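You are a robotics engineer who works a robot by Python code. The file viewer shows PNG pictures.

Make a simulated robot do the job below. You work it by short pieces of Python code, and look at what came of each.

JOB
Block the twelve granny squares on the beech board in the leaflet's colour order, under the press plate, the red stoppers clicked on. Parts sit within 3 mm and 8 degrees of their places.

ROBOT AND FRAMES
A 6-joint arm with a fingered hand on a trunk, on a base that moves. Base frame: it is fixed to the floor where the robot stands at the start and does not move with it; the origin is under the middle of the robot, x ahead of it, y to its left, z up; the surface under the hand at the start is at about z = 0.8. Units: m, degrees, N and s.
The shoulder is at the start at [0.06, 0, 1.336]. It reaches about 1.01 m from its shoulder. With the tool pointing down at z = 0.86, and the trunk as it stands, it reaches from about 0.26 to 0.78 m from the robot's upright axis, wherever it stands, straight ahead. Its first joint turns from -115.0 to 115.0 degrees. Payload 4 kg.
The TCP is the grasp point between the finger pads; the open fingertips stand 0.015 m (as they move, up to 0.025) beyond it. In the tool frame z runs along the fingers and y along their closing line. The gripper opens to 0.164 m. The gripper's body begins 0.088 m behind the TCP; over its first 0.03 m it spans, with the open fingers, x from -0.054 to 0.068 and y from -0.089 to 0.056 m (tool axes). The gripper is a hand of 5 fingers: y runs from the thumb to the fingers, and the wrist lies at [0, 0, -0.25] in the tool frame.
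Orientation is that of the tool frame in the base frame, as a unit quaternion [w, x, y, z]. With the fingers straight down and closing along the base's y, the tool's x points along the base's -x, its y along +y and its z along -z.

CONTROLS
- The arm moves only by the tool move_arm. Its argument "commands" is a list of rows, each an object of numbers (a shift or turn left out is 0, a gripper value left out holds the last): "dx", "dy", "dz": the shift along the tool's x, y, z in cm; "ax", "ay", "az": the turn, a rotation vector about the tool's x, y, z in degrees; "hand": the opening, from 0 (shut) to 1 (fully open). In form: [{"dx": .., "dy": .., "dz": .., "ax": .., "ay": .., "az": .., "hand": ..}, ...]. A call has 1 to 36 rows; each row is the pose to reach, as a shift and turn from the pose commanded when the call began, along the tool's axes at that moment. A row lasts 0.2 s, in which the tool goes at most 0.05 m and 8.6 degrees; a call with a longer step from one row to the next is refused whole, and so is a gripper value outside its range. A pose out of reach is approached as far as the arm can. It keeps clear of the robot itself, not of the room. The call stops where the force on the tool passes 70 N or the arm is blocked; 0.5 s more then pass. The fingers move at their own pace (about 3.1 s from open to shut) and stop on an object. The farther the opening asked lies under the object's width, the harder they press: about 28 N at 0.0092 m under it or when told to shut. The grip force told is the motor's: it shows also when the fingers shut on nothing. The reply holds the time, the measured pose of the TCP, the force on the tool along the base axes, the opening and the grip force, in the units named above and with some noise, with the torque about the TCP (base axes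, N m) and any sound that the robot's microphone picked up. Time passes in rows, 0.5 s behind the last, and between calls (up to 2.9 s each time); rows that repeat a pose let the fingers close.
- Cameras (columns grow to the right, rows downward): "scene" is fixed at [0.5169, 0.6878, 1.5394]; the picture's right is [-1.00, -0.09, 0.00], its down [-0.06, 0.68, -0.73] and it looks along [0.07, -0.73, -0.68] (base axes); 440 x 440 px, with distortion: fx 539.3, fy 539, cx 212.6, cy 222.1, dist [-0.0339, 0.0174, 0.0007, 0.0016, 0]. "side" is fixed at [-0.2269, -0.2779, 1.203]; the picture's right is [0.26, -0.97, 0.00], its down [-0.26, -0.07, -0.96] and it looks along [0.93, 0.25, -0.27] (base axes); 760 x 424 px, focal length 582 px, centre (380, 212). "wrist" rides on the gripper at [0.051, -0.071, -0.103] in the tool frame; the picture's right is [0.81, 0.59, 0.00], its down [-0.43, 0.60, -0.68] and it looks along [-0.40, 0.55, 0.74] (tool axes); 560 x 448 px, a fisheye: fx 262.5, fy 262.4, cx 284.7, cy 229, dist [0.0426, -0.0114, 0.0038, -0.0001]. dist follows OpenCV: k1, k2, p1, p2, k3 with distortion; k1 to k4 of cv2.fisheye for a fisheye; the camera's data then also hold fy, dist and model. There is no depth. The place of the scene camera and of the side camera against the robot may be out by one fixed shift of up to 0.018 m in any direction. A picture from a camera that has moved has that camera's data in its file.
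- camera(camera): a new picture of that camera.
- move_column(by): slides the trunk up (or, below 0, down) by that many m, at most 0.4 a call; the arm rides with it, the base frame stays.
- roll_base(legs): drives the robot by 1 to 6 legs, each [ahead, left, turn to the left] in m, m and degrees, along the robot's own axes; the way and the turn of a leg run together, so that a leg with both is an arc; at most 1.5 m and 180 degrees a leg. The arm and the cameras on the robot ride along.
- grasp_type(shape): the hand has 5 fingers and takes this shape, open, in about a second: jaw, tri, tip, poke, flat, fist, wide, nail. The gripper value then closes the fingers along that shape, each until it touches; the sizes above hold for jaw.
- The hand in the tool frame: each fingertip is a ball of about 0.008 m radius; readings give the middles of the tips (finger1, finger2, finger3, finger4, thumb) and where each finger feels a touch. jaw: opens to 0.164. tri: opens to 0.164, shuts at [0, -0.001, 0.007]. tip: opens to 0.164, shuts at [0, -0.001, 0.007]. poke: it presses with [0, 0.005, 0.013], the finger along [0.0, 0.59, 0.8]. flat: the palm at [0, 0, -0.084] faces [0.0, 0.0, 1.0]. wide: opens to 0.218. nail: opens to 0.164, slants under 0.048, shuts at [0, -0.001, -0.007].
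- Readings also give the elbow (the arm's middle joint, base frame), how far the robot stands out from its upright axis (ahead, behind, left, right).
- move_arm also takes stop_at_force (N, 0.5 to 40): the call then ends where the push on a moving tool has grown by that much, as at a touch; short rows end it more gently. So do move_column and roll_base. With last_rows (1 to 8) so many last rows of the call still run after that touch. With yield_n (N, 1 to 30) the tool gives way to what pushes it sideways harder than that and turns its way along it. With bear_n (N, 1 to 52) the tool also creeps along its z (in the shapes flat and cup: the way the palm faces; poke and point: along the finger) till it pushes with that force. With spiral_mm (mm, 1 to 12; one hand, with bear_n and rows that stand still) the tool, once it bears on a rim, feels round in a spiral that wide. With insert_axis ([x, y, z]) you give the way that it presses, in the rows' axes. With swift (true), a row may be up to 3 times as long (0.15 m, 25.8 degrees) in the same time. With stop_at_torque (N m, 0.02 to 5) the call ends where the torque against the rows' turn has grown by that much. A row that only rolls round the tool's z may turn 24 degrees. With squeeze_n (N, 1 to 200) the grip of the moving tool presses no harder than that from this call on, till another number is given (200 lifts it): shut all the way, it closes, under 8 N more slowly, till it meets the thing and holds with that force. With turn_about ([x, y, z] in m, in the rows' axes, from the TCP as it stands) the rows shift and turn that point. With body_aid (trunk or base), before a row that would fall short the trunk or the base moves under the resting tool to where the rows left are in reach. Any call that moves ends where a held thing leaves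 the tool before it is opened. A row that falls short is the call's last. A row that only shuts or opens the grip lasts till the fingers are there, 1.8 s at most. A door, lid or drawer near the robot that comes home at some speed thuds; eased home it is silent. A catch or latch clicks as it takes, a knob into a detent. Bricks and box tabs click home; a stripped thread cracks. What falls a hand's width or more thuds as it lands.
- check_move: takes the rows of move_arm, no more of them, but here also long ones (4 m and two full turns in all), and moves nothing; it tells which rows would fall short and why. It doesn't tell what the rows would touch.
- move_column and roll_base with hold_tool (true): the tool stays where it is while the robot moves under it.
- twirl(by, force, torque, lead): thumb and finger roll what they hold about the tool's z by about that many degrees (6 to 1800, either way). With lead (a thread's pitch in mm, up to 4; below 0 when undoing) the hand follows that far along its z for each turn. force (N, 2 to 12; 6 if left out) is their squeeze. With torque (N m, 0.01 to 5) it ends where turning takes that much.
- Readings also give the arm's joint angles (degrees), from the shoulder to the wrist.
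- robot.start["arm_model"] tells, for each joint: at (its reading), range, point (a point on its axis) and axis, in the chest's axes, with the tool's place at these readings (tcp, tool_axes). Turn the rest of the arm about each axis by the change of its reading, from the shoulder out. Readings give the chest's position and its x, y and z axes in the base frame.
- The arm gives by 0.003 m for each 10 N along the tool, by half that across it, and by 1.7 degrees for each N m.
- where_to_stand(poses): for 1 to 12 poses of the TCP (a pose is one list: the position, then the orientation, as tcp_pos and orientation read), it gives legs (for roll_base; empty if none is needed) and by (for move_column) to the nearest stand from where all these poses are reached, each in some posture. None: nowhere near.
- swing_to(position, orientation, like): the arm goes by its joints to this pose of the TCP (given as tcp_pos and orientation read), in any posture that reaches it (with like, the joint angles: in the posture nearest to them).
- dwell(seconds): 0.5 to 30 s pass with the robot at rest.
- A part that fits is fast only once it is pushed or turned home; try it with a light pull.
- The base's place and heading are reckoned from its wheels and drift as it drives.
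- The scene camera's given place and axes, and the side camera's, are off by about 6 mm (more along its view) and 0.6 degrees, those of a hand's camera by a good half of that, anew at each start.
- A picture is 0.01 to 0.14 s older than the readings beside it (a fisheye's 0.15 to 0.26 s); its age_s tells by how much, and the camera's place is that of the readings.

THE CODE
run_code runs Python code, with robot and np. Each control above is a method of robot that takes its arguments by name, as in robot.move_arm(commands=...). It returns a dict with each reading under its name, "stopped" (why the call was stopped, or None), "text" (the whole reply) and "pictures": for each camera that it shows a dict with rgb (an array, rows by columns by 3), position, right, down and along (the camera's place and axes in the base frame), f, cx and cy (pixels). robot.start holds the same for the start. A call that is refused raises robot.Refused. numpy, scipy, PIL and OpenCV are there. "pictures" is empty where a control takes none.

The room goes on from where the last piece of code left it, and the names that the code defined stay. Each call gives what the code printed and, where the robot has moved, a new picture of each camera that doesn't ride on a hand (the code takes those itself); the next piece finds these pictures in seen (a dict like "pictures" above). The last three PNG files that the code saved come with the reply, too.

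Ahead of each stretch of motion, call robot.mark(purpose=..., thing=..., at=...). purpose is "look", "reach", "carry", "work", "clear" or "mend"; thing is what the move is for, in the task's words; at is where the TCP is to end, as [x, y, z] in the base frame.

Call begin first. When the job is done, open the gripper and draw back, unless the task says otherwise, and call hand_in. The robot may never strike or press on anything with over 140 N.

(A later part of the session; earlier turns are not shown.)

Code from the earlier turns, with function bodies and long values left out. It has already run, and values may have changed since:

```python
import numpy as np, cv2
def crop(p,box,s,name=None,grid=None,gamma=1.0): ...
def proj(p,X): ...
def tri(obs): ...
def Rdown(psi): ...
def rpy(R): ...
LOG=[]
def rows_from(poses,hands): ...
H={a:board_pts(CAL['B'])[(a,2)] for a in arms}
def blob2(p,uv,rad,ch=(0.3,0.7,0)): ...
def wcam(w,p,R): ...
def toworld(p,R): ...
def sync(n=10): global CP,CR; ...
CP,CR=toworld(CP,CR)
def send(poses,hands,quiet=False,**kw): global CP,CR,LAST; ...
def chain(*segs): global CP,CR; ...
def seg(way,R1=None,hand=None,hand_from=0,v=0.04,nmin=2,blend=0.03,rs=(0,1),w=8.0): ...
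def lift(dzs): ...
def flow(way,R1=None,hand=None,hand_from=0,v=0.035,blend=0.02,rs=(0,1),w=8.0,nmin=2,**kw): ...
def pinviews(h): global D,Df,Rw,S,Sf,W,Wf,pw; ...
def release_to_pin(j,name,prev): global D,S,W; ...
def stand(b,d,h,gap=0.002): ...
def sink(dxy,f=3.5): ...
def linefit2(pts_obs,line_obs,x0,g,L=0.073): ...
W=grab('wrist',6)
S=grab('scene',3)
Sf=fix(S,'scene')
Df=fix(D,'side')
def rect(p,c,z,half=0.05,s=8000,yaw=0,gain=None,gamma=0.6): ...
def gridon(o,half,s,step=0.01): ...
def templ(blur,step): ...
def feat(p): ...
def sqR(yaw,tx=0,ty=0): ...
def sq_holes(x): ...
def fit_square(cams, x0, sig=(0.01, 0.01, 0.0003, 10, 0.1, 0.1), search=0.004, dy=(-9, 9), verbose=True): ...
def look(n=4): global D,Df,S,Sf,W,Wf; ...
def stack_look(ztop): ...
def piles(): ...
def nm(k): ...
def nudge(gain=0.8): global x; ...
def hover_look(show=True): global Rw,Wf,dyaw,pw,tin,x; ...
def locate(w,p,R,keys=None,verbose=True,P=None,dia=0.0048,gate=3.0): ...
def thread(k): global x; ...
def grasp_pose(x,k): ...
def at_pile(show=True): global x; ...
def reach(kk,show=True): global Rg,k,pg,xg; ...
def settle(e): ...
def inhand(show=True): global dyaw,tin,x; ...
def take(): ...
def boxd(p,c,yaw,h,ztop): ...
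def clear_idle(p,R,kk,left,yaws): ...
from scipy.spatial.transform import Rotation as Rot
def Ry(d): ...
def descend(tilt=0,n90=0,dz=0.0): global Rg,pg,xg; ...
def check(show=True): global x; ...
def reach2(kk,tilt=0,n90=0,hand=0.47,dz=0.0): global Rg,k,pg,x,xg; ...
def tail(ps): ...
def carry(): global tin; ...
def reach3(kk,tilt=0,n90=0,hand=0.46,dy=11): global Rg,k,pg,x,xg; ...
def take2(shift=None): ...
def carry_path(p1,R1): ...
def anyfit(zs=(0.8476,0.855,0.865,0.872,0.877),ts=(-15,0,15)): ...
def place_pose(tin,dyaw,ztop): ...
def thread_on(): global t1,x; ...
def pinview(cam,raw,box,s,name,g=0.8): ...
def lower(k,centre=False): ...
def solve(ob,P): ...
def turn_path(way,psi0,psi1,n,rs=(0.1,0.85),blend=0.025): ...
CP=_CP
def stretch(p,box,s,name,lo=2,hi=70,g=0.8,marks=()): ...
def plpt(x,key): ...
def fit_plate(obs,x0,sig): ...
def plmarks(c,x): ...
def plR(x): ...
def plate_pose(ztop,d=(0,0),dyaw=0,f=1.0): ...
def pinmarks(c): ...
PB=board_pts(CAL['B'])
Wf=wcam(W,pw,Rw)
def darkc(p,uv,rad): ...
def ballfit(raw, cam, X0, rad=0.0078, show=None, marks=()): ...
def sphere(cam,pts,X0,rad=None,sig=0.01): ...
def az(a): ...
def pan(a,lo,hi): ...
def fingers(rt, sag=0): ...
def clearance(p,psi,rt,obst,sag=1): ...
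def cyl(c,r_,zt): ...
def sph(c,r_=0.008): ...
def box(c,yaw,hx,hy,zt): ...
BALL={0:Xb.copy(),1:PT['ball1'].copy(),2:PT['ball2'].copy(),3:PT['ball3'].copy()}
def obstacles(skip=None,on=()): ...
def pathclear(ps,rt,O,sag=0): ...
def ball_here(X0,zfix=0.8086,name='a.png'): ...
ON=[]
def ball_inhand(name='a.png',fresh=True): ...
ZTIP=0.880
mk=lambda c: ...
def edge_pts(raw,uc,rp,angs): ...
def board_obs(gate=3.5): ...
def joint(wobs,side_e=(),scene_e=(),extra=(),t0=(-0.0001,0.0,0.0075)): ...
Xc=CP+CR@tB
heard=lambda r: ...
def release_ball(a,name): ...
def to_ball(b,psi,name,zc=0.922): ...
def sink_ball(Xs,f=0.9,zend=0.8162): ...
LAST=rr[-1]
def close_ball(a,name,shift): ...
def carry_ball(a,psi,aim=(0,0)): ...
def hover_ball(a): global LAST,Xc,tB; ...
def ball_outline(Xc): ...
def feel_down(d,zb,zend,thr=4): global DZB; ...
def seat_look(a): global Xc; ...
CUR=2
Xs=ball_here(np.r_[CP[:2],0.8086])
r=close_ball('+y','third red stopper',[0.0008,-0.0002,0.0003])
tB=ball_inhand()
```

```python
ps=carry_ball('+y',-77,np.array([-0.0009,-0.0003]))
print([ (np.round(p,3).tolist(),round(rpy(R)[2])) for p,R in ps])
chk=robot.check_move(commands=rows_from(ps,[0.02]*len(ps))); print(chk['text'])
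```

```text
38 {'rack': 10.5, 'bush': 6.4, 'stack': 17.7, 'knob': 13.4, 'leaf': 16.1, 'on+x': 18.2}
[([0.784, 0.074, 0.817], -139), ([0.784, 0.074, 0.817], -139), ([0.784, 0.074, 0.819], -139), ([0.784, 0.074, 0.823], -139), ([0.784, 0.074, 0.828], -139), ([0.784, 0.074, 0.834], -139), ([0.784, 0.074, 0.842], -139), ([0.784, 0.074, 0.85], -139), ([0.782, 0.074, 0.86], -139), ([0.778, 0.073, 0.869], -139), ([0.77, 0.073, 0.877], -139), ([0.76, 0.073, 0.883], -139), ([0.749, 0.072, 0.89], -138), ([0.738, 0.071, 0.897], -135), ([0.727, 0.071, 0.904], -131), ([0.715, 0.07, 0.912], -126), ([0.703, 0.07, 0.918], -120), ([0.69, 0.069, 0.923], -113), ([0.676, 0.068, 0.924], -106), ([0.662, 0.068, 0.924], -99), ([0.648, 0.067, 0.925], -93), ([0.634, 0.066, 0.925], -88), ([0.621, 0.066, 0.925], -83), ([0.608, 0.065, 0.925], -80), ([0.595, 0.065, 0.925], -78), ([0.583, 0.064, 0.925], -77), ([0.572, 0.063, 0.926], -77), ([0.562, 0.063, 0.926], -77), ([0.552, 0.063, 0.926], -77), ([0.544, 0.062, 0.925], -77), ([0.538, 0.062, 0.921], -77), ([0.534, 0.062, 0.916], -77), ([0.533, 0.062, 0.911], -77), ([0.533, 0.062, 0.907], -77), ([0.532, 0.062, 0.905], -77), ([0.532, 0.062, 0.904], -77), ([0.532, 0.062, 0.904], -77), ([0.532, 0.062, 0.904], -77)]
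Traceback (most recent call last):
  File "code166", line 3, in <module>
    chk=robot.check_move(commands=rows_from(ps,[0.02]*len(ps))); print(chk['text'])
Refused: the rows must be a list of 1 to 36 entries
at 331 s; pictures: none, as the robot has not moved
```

```python
def carry2(a,psi0,psi,aim,n=26,rs=(0.3,0.8)):
    R=Rdown(psi); ph=np.r_[H[a][:2]+aim,ZTIP+0.008+0.008]-R@tB
    p0=CP.copy(); d=ph[:2]-p0[:2]
    ps=[(p0+[0,0,0.001],CR)]+tail(turn_path([[*p0[:2],0.872],[*(p0[:2]+0.35*d),0.924],[*ph[:2],0.928],ph],psi0,psi,n,rs=rs,blend=0.02))
    O=obstacles(CUR,ON); print(len(ps),pathclear(ps[3:],0.0145,O,1), 'max turn',max(np.degrees(np.linalg.norm(Rot.from_matrix(b[1]@a_[1].T).as_rotvec())) for a_,b in zip(ps,ps[1:])))
    return ps
ps=carry2('+y',-139,-77,np.array([-0.0009,-0.0003]),n=24,rs=(0.2,0.8))
print([ (np.round(p,3).tolist(),round(rpy(R)[2])) for p,R in ps])
chk=robot.check_move(commands=rows_from(ps,[0.02]*len(ps))); print(chk['text'])
print(clearance(np.r_[H['+y'][:2],0.888],-77,0.0135,obstacles(CUR,ON)))
```

```text
27 {'rack': 12.7, 'bush': 9.9, 'stack': 17.7, 'knob': 13.4, 'leaf': 19.8, 'on+x': 18.2} max turn 5.381944444444461
[([0.784, 0.074, 0.817], -139), ([0.784, 0.074, 0.818], -139), ([0.784, 0.074, 0.822], -139), ([0.784, 0.074, 0.83], -139), ([0.784, 0.074, 0.841], -139), ([0.784, 0.074, 0.853], -139), ([0.781, 0.074, 0.868], -138), ([0.77, 0.073, 0.88], -134), ([0.755, 0.072, 0.889], -130), ([0.738, 0.071, 0.899], -124), ([0.721, 0.071, 0.909], -119), ([0.703, 0.07, 0.919], -113), ([0.683, 0.069, 0.924], -108), ([0.662, 0.068, 0.925], -103), ([0.642, 0.067, 0.925], -97), ([0.622, 0.066, 0.926], -92), ([0.603, 0.065, 0.926], -86), ([0.585, 0.064, 0.927], -82), ([0.568, 0.063, 0.927], -78), ([0.554, 0.063, 0.927], -77), ([0.541, 0.062, 0.925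], -77), ([0.534, 0.062, 0.918], -77), ([0.533, 0.062, 0.911], -77), ([0.532, 0.062, 0.906], -77), ([0.532, 0.062, 0.904], -77), ([0.532, 0.062, 0.904], -77), ([0.532, 0.062, 0.904], -77)]
every row is in reach
fingertips at the last pose, as now bent (base frame): [[0.479, 0.151, 0.904], [0.542, 0.072, 0.898], [0.545, 0.057, 0.898], [0.524, -0.042, 0.904], [0.52, 0.059, 0.898]]
{'rack': np.float64(0.09726513522803788), 'wheel': np.float64(0.10915929762607926), 'bush': np.float64(0.13353375267595932), 'board': np.float64(0.054219671820145095), 'stack': np.float64(0.0018000000000000307), 'knob': np.float64(0.012163231700941059), 'leaf': np.float64(0.14788090663258915), 'rP': np.float64(0.22850940811639464), 'rY': np.float64(0.24165816833949627), 'rB': np.float64(0.16473256709535902), 'rG': np.float64(0.1441867377373285), 'ball0': np.float64(0.10344438902493236), 'on-y': np.float64(0.02053031783209528), 'on+x': np.float64(0.008753226845704933)}
at 331 s; pictures: scene, side
```

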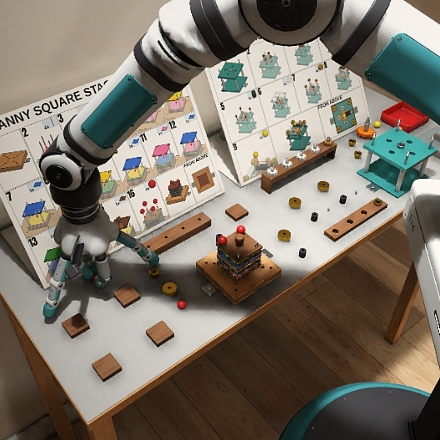

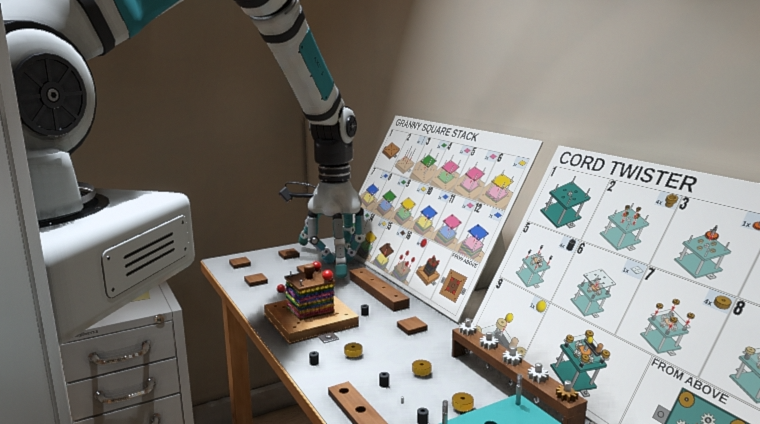

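```python
robot.mark(purpose='carry',thing='third red stopper onto its pin',at=[float(H['+y'][0]),float(H['+y'][1]),0.888])
r=send(ps,[0.02]*len(ps),squeeze_n=9,quiet=True); print(r['stopped'],r['force'],r['width'],r['finger_force'],r.get('touch'),heard(r))
hover_ball('+y')
```

```text
None [-0.7, 0.2, 0.1] 0.0136 6.3 [None, [0.004, 0.0061, 0.0083], [-0.0045, 0.0066, 0.0082], None, [-0.0003, -0.0071, 0.0084]] []
reading-cmd [-1.1  1.   0.1] 0.0136 5.9 [[0.0893, -0.0282, 0.005], [0.0078, 0.0097, 0.0057], [-0.0074, 0.0112, 0.0059], [-0.0884, -0.0286, 0.0049], [-0.0004, -0.0126, 0.0054]]
in tool mm [-0.59 -0.16  7.07] r 7.0 rms 89.20 px [286.2265 205.7659]
at 338 s; pictures: scene, side, a.png, b.png, c.png
```

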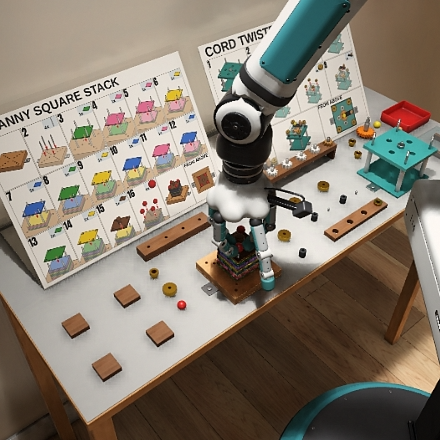

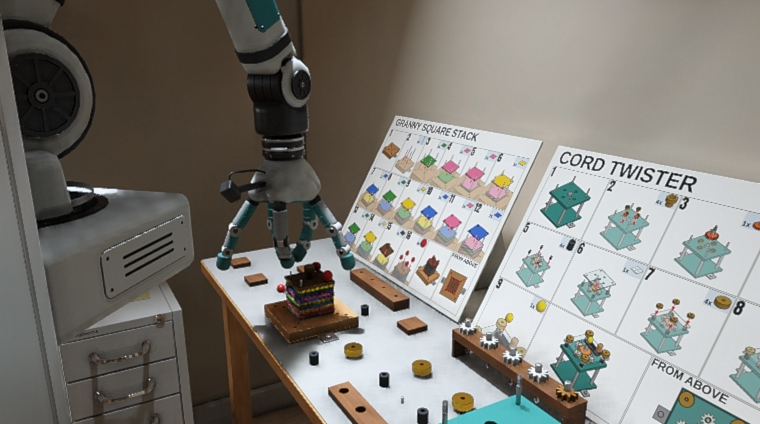

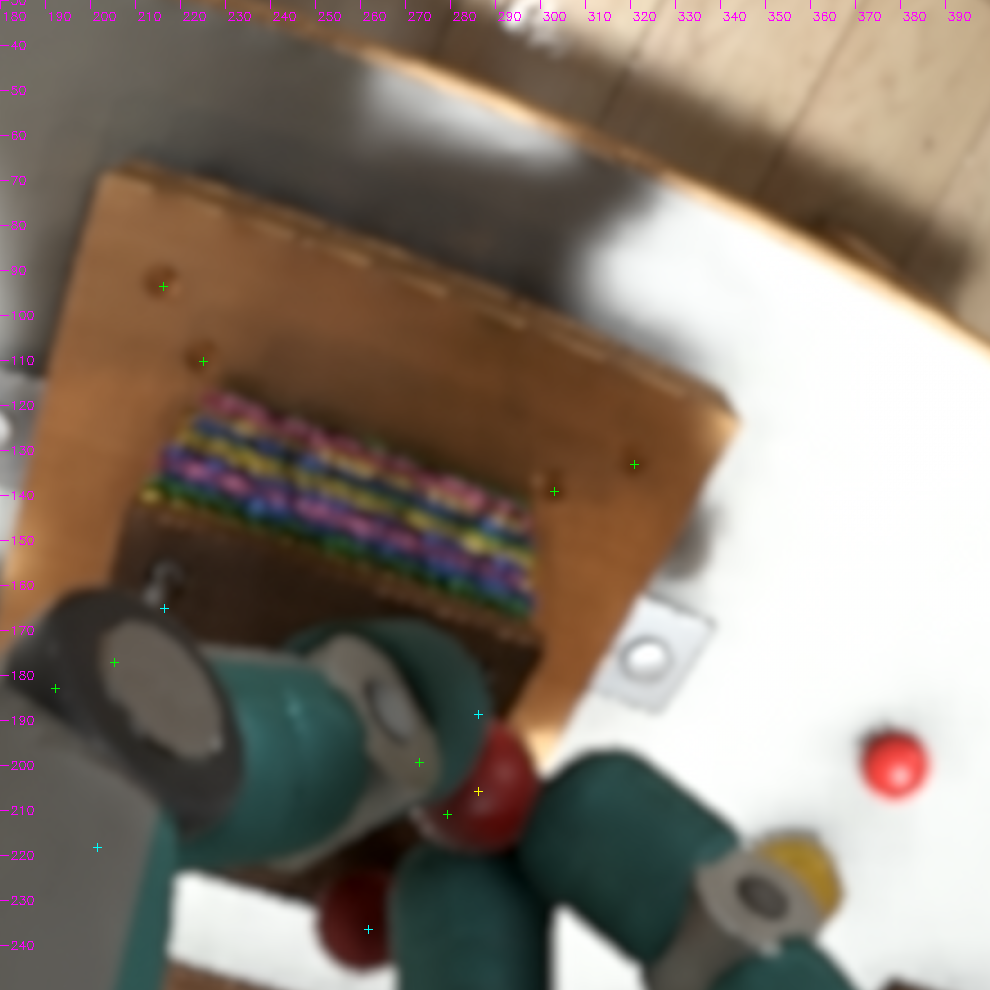

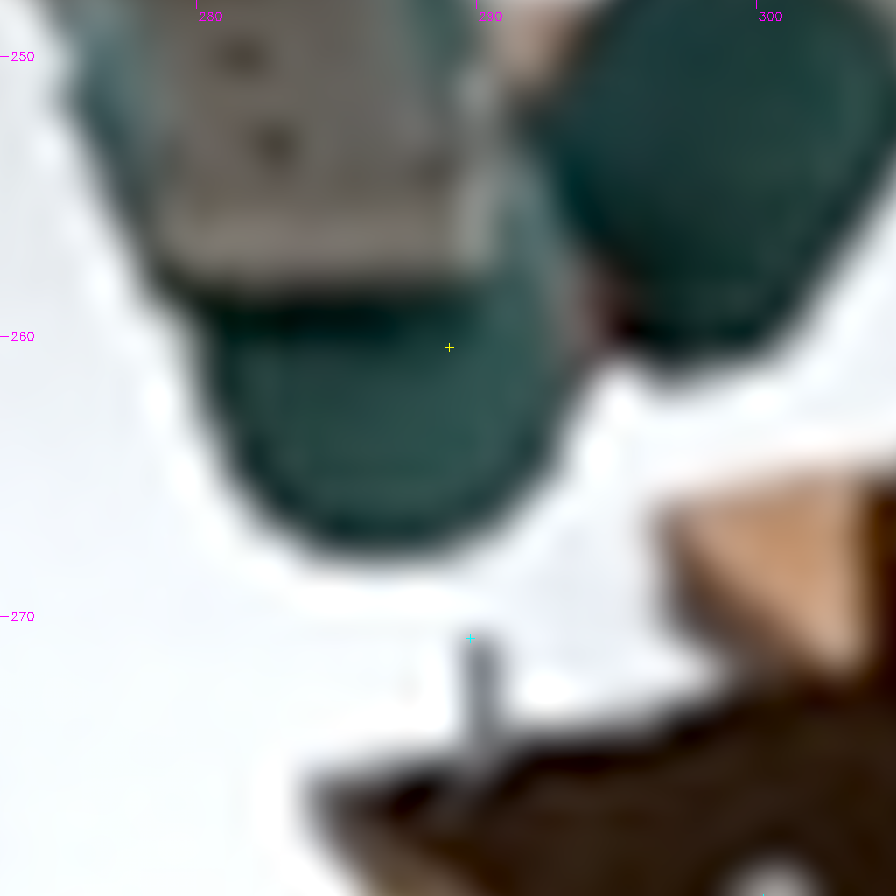

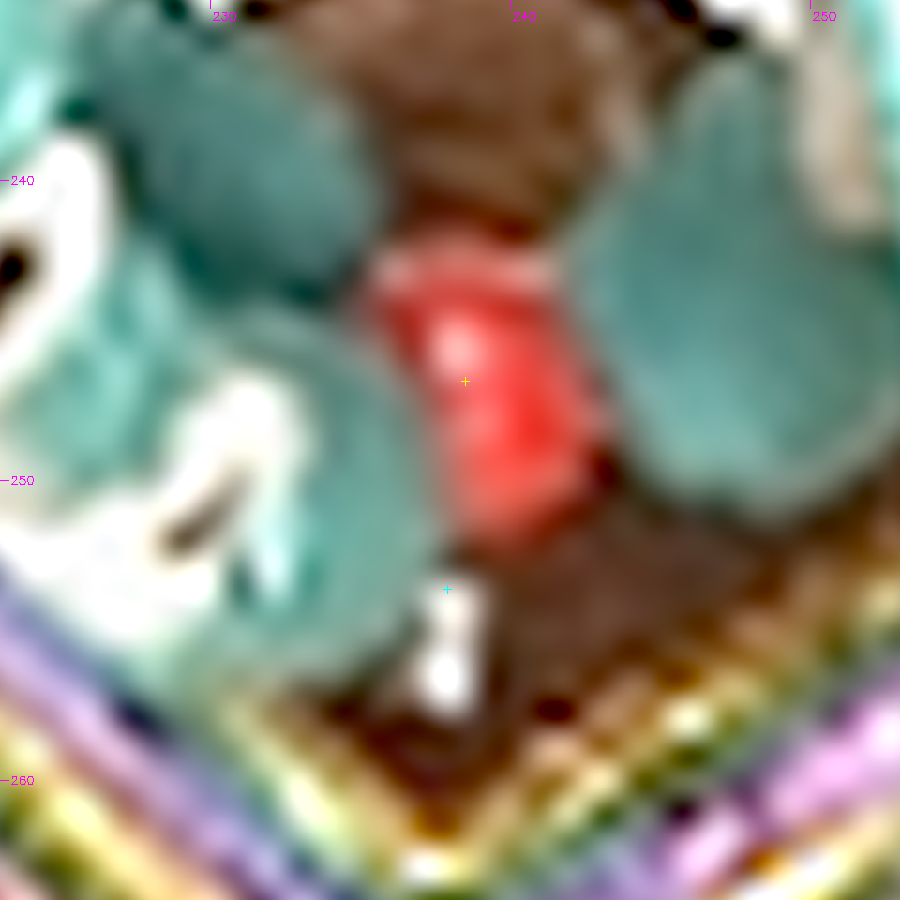

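```python
wobs=board_obs(4); print([(np.round(q,4).tolist(),np.round(u,1).tolist(),np.round(u-proj(Wf,q)[0],1).tolist()) for q,u,s in wobs])
stretch(W,(195,75,345,185),6.5,'a.png',lo=0,hi=80,g=0.7,marks=[(u,(0,255,0)) for q,u,s in wobs]+[(proj(Wf,H['-x']+[0,0,0.0604])[0],(0,255,255))])
good=ball_outline(Xc)
stretch(W,(237,170,337,260),9,'b.png',lo=0,hi=90,g=0.7,marks=[(u_,(0,255,255)) for u_ in good[::2]])
crop(W,(360,182,396,218),24,'c.png')
X,p_,R_=joint(wobs,t0=(-0.0003,-0.0002,0.008)); print(X-H['+y'])
```

```text
[([0.5334, 0.0891, 0.8196], [320.7, 132.9], [-0.2, -0.2]), ([0.4744, 0.0322, 0.8196], [215.1, 92.3], [-1.0, -1.1]), ([0.5313, -0.0269, 0.8196], [190.2, 185.3], [-2.0, 2.4])]
hand off mm [ 1.1  -0.14 -2.27] rot [0.1  0.01 0.18] ball in tool [-1.08 -0.29  7.72] res [[0.2, 0.3], [-0.7, 0.7], [0.8, -4.2]]
ball [0.5336 0.0603 0.8939] side px [289.8171 261.9935] scene px [237.8186 247.6171]
[ 0.0006 -0.0005  0.0744]
at 338 s; pictures: a.png, b.png, c.png
```

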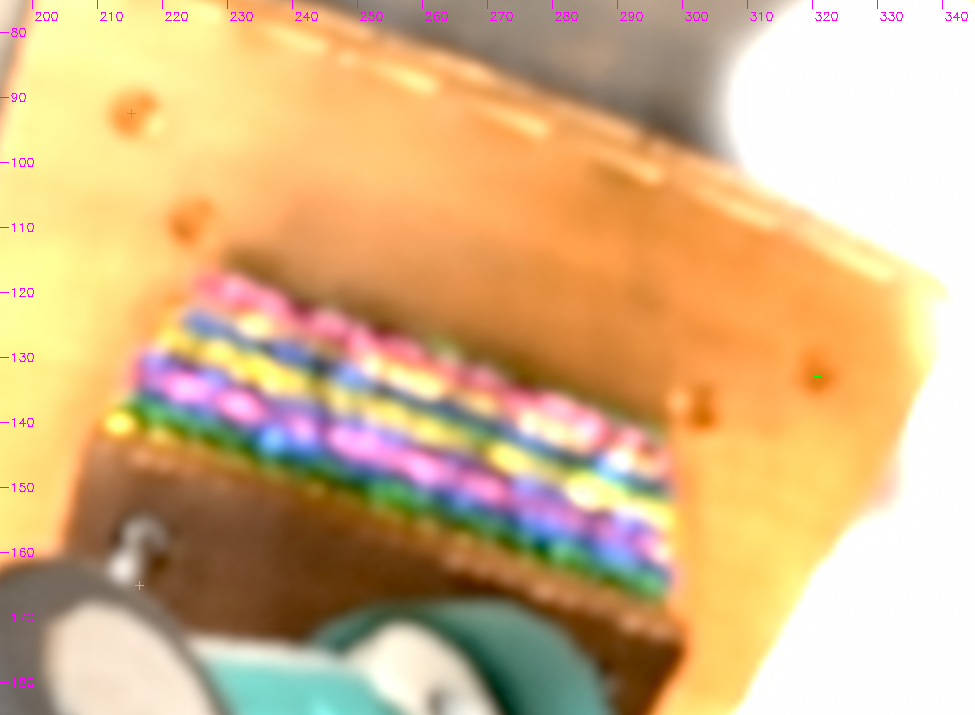

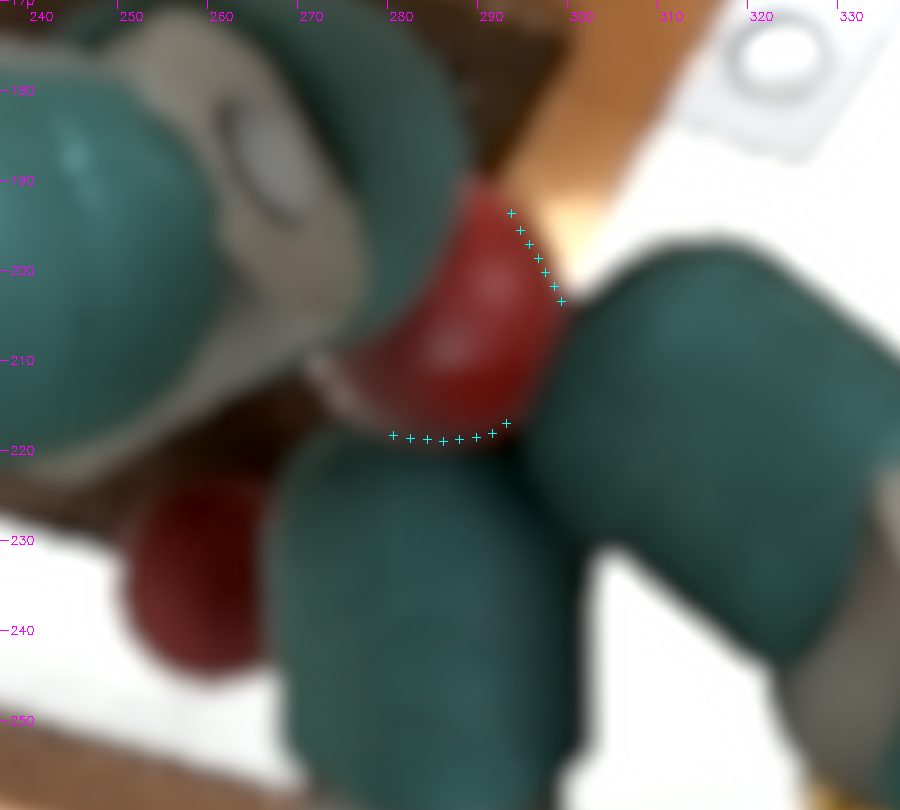

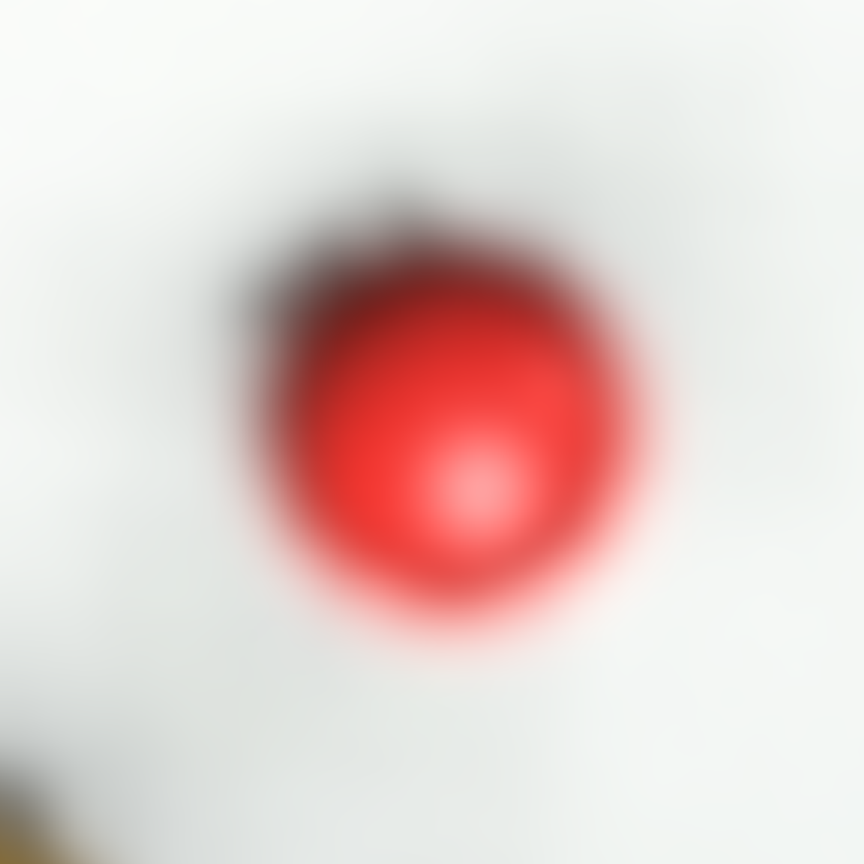

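```python
print({k:np.round(proj(Wf,PB[k])[0],1).tolist() for k in PB if k[1]<2})
def nearest(u): return min((k for k in PB if k[1]<2 and k[0] in ('-x','+y')),key=lambda k:np.linalg.norm(proj(Wf,PB[k])[0]-u))
wobs=[(PB[nearest(np.array(u))],u,0.5) for u in [(320.7,132.6),(302.4,137.8),(215.6,92.5),(224.4,109.0)]]
X,p_,R_=joint(wobs,t0=(-0.0003,-0.0002,0.008)); print(np.round((X-H['+y'])*1000,2))
se=[(238.6,242.0),(236.2,242.8),(240.6,242.5),(243.3,248.2),(242.3,250.4),(240.0,252.1)]
X,p_,R_=joint(wobs,scene_e=se,t0=(-0.0003,-0.0002,0.008)); print(np.round((X-H['+y'])*1000,2))
c=wcam(W,p_,R_); print('+x ball pred',proj(c,H['+x']+[0,0,0.0604])[0],'-x tip pred',proj(c,H['-x']+[0,0,0.0604])[0],'-x plate hole',proj(c,np.r_[H['-x'][:2],0.8717])[0])
print('pin tip in side',proj(Df,H['+y']+[0,0,0.0604])[0],'scene',proj(Sf,H['+y']+[0,0,0.0604])[0])
print(tri([(Df,(290.25,270.8)),(Sf,(238.1,253.5))]))
print(Xc-H['+y'],CP)
```

```text
{('+x', 0): [279.4, 210.9], ('+x', 1): [273.2, 199.4], ('+y', 0): [320.8, 133.1], ('+y', 1): [303.2, 139.1], ('-x', 0): [216.1, 93.5], ('-x', 1): [225.2, 110.2], ('-y', 0): [192.2, 182.9], ('-y', 1): [205.4, 177.2]}
hand off mm [0.83 0.11 0.01] rot [-0.01 -0.02  0.11] ball in tool [-1.08 -0.29  7.72] res [[-0.7, -0.8], [0.6, 0.9], [-0.2, -0.3], [0.3, 0.3]]
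ball [0.5333 0.0605 0.8962] side px [289.5283 260.6142] scene px [238.017  246.7715]
[ 0.37 -0.26 76.64]
hand off mm [ 0.47  0.26 -0.32] rot [-0.08 -0.21  0.24] ball in tool [-0.89 -0.7   7.28] res [[-0.6, -0.1], [0.6, 1.5], [-0.3, -0.0], [0.2, 0.6]]
ball [0.5325 0.0608 0.8963] side px [289.1711 260.7135] scene px [238.4852 246.8567]
[-0.42 -0.03 76.75]
+x ball pred [260.8361 236.1691] -x tip pred [215.5093 164.4784] -x plate hole [218.5635 157.564 ]
pin tip in side [289.7896 270.8015] scene [237.9138 253.6261]
(array([0.5327, 0.0602, 0.8799]), [array([-0.11,  0.11]), array([-0.06, -0.12])])
[-0.0005  0.0001  0.0773] [0.5325 0.0616 0.9039]
at 338 s; pictures: none, as the robot has not moved
```

```python
robot.mark(purpose='work',thing='click the third red stopper onto its pin',at=[float(H['+y'][0]),float(H['+y'][1]),0.887])
r=feel_down(np.array([0.0001,-0.0003]),0.8962,0.8785,thr=5); print(r['text'][-400:])
seat_look('+y')
```

```text
None [-0.7, 0.2, 1.4] 6.4 0.0124 []
ball z by cmd 0.8789 reading-cmd [0.4 0.8 1.4]
oint angles: [16.4, 19.4, 0.0, 134.9, -0.4, 25.6, -29.1]
elbow: [0.3309, 0.1197, 1.4863]
joints allow a turn about the tool's z of: [200.0, -140.0]
trunk travel left (down, up): [-0.694, 0.296]
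robot x, y, heading: [0.1223, 0.1676, 0.1]
stands out: [0.468, 0.343, 0.32, 0.308]
chest position: [0.1241, 0.1659, 1.1659]
chest axes: [[1.0, -0.0011, -0.001], [0.0011, 1.0, -0.0004], [0.001, 0.0004, 1.0]]
at 340 s; pictures: scene, side, a.png, b.png, c.png
```

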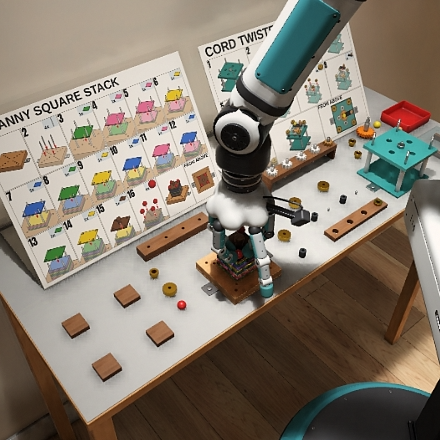

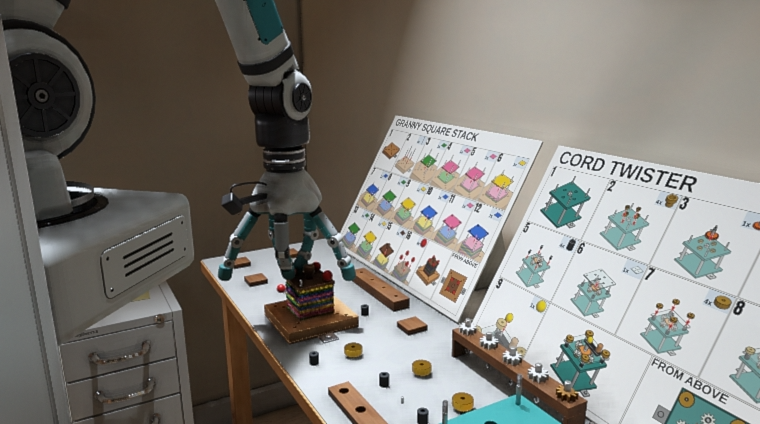

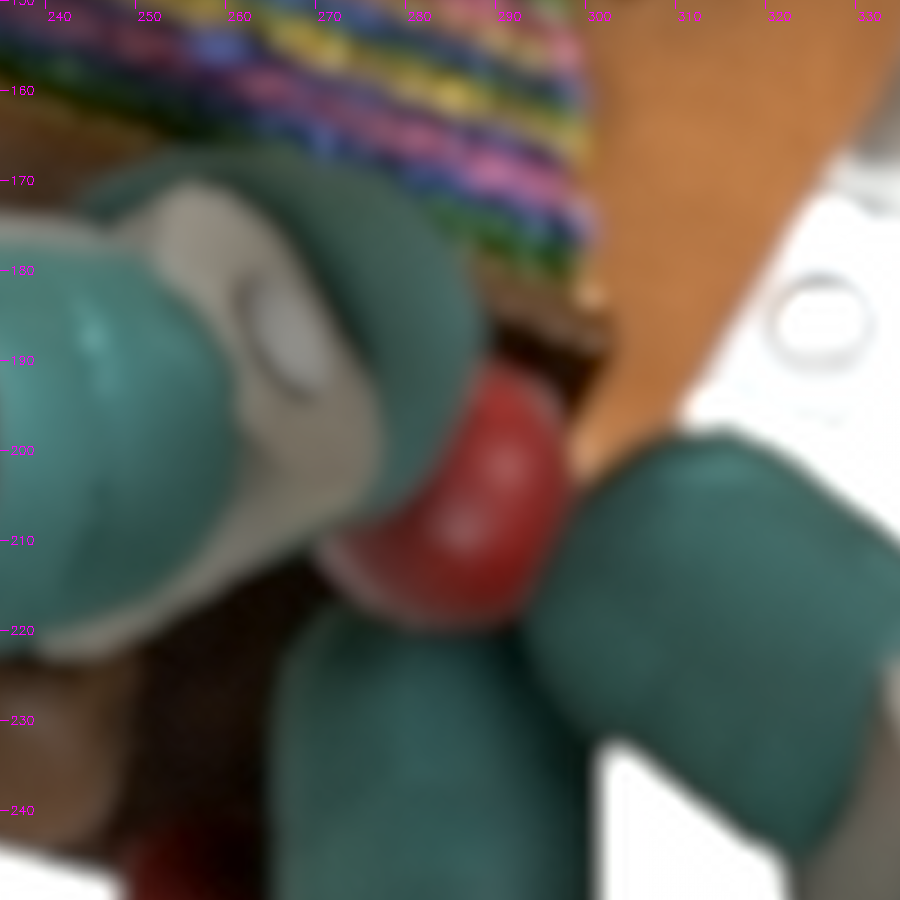

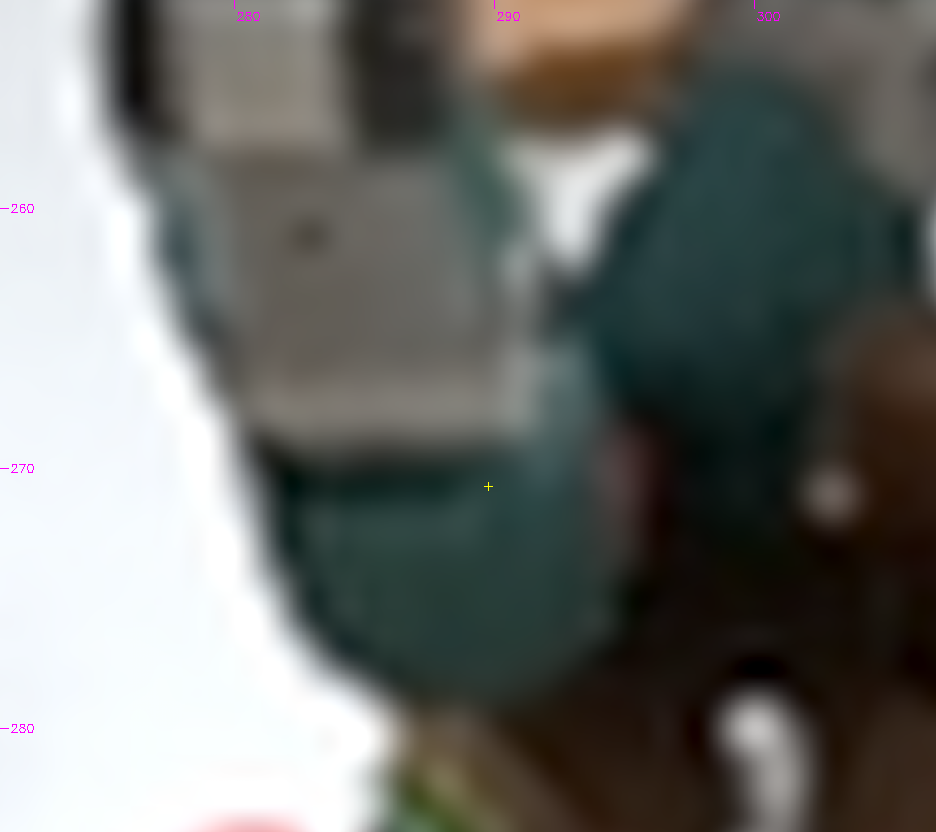

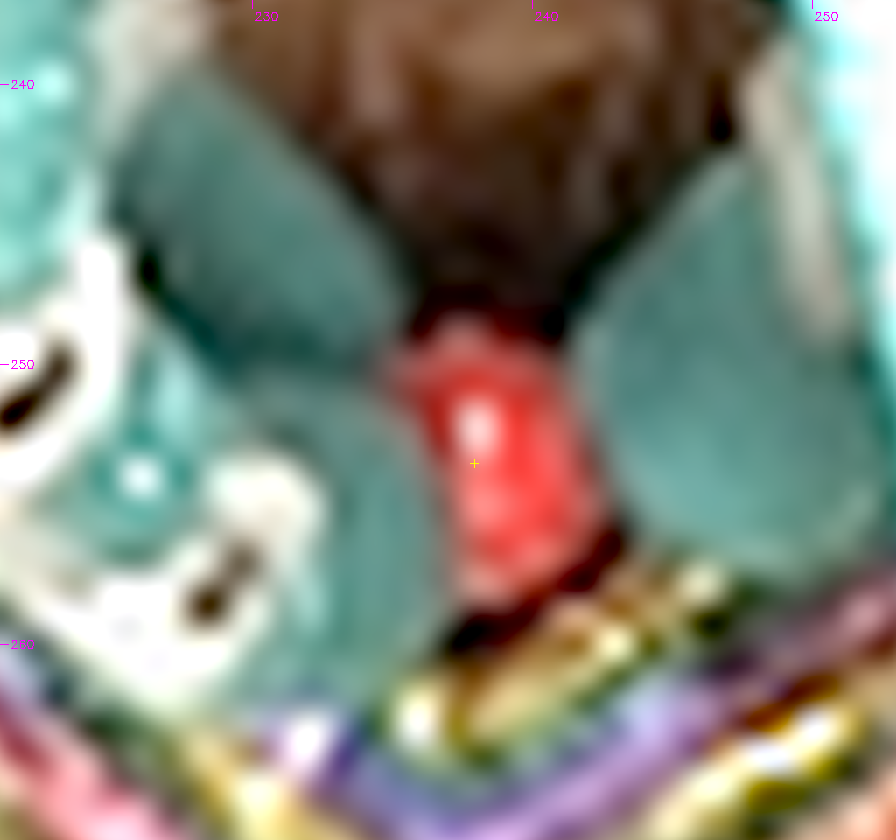

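```python
print(r['text'][:700])
ps=[(CP+[0,0,-0.0008*i],CR) for i in range(1,6)]
r=send(ps,[None]*len(ps),quiet=True,stop_at_force=6)
print(r['stopped'],r['force'],r['finger_force'],r['width'],heard(r)); print('ball z by cmd %.4f'%(CP[2]+DZB),'reading-cmd',np.round((np.array(r['tcp_pos'])-CP)*1000,1))
seat_look('+y')
```

```text
time: 340.3
tcp_pos: [0.533, 0.0621, 0.888]
orientation: [0.002, 0.623, 0.783, 0.0]
force: [-0.7, 0.2, 1.4]
torque: [-0.01, 0.02, 0.0]
width: 0.0124
finger_force: 6.4
shape: tri
fingertips: [[0.0893, -0.0282, 0.005], [0.007, 0.0097, 0.0052], [-0.0093, 0.0092, 0.0057], [-0.0884, -0.0286, 0.0049], [0.0006, -0.0123, 0.006]]
touch: [-, [0.0024, 0.0057, 0.0068], [-0.0047, 0.0058, 0.0092], -, [0.0001, -0.0076, 0.008]]
joint angles: [16.4, 19.4, 0.0, 134.9, -0.4, 25.6, -29.1]
elbow: [0.3309, 0.1197, 1.4863]
joints allow a turn about the tool's z of: [200.0, -140.0]
trunk travel left (down, up): [-0.694, 0.296]
robot x, y, heading: [0.1223, 0.1676, 0.1]
stands out: [0.468, 0.343, 0.32, 0.308]
chest 
stopped in row 5: the force on the tool changed by as much as was asked; the commanded pose now lies on the row's line, as far along as the tool got [-1.2, 0.1, 4.0] 9.3 0.0139 ['heard: snap']
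ball z by cmd 0.8776 reading-cmd [0.2 0.6 2.4]
at 342 s; pictures: scene, side, a.png, b.png, c.png
```

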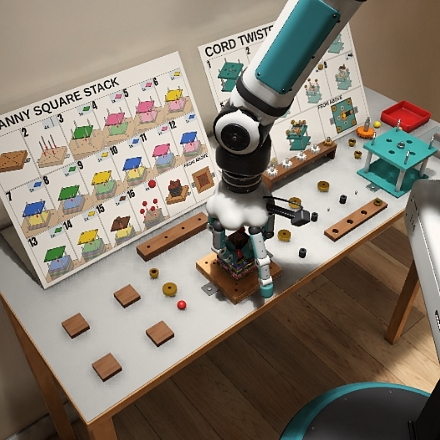

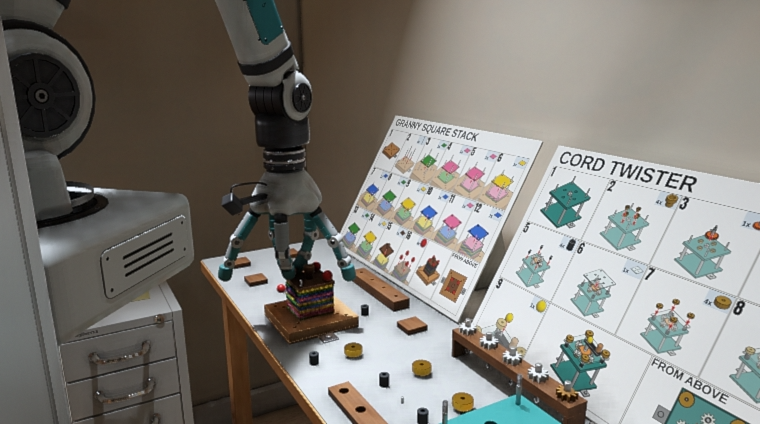

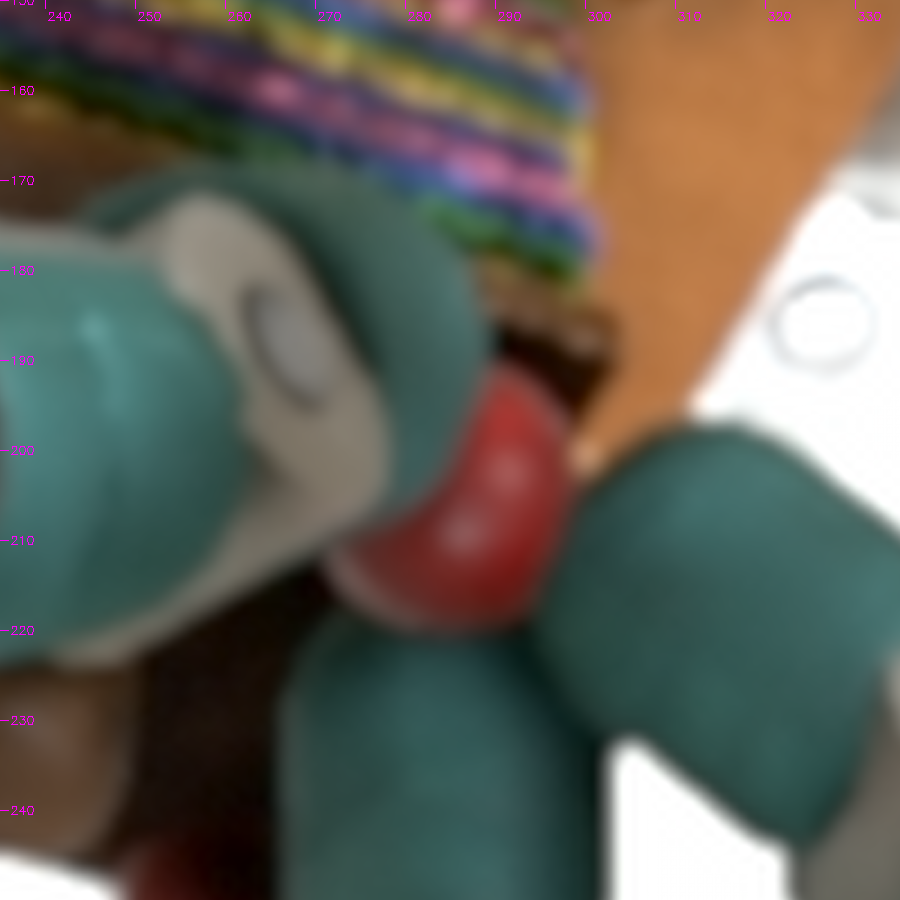

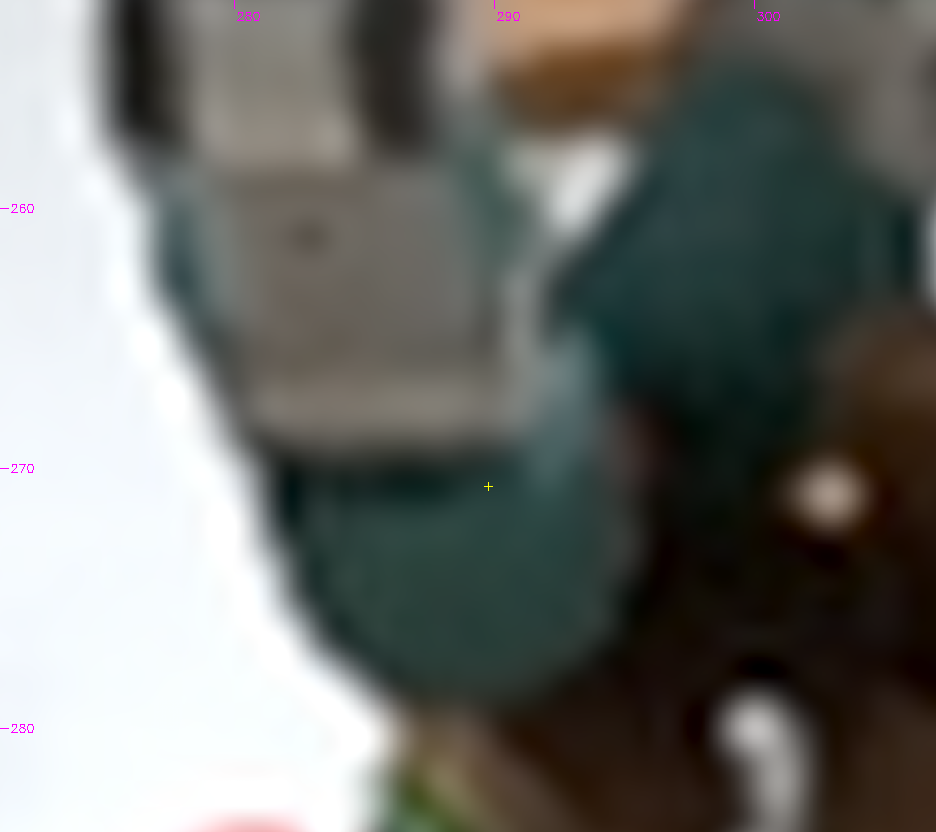

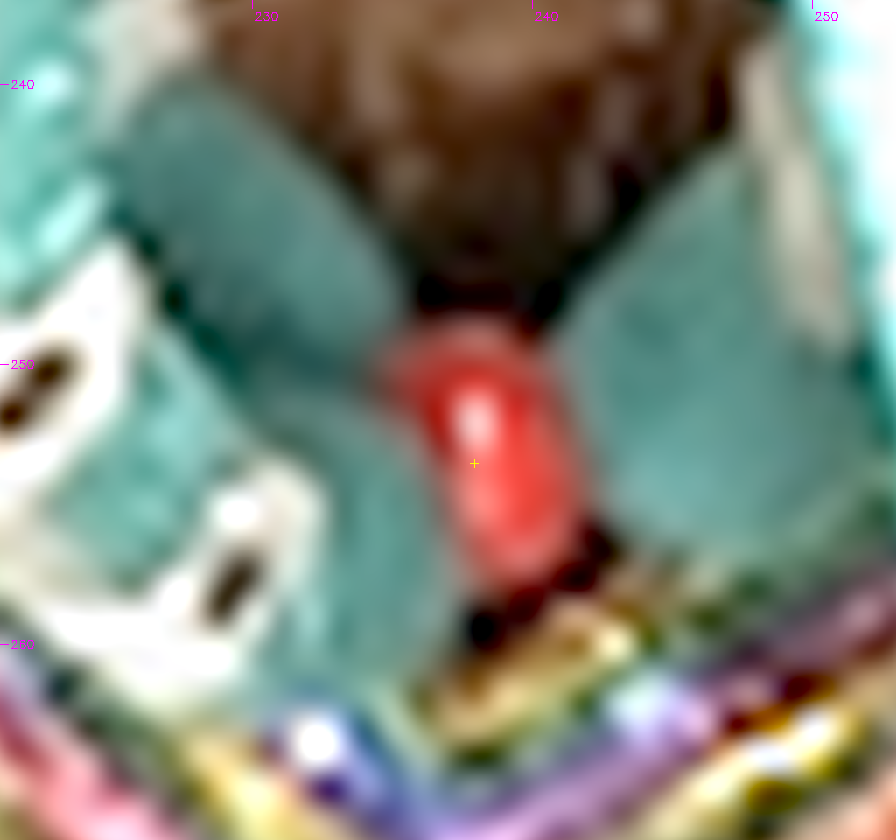

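```python
S0=robot.start['pictures']['scene']; 
o=crop(S0,(140,260,220,330),11,'a.png',10)
o=crop(S,(140,260,220,330),11,'b.png',10)
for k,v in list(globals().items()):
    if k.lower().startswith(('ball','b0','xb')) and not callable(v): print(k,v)
for psi in range(-280,61,10):
    c=clearance(np.r_[BALL[0][:2],0.816],psi,0.021,obstacles(0,['-y','+x','+y']),0); c2=clearance(np.r_[BALL[0][:2],0.816],psi,0.0135,obstacles(0,['-y','+x','+y']),1)
    c={k:min(c[k],c2[k]) for k in c}; k=min(c,key=c.get); print(psi,k,round(c[k]*1000,1),end=' | ')
```

```text
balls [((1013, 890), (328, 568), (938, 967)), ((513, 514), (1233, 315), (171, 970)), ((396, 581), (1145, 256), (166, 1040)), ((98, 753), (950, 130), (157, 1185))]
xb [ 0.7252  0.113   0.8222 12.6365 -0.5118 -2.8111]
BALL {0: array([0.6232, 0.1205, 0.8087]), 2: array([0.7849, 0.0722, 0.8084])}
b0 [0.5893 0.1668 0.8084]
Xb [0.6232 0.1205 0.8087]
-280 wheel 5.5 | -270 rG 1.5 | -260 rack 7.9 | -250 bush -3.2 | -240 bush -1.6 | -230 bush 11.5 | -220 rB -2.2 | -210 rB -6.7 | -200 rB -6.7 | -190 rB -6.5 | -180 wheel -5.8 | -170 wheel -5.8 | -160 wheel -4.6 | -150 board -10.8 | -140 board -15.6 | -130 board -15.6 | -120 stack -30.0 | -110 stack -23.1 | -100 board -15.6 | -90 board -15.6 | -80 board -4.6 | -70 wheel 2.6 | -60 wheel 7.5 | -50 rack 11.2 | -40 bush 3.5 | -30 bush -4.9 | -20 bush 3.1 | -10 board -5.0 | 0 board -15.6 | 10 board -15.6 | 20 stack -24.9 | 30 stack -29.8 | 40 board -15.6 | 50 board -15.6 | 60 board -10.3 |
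at 342 s; pictures: a.png, b.png
```

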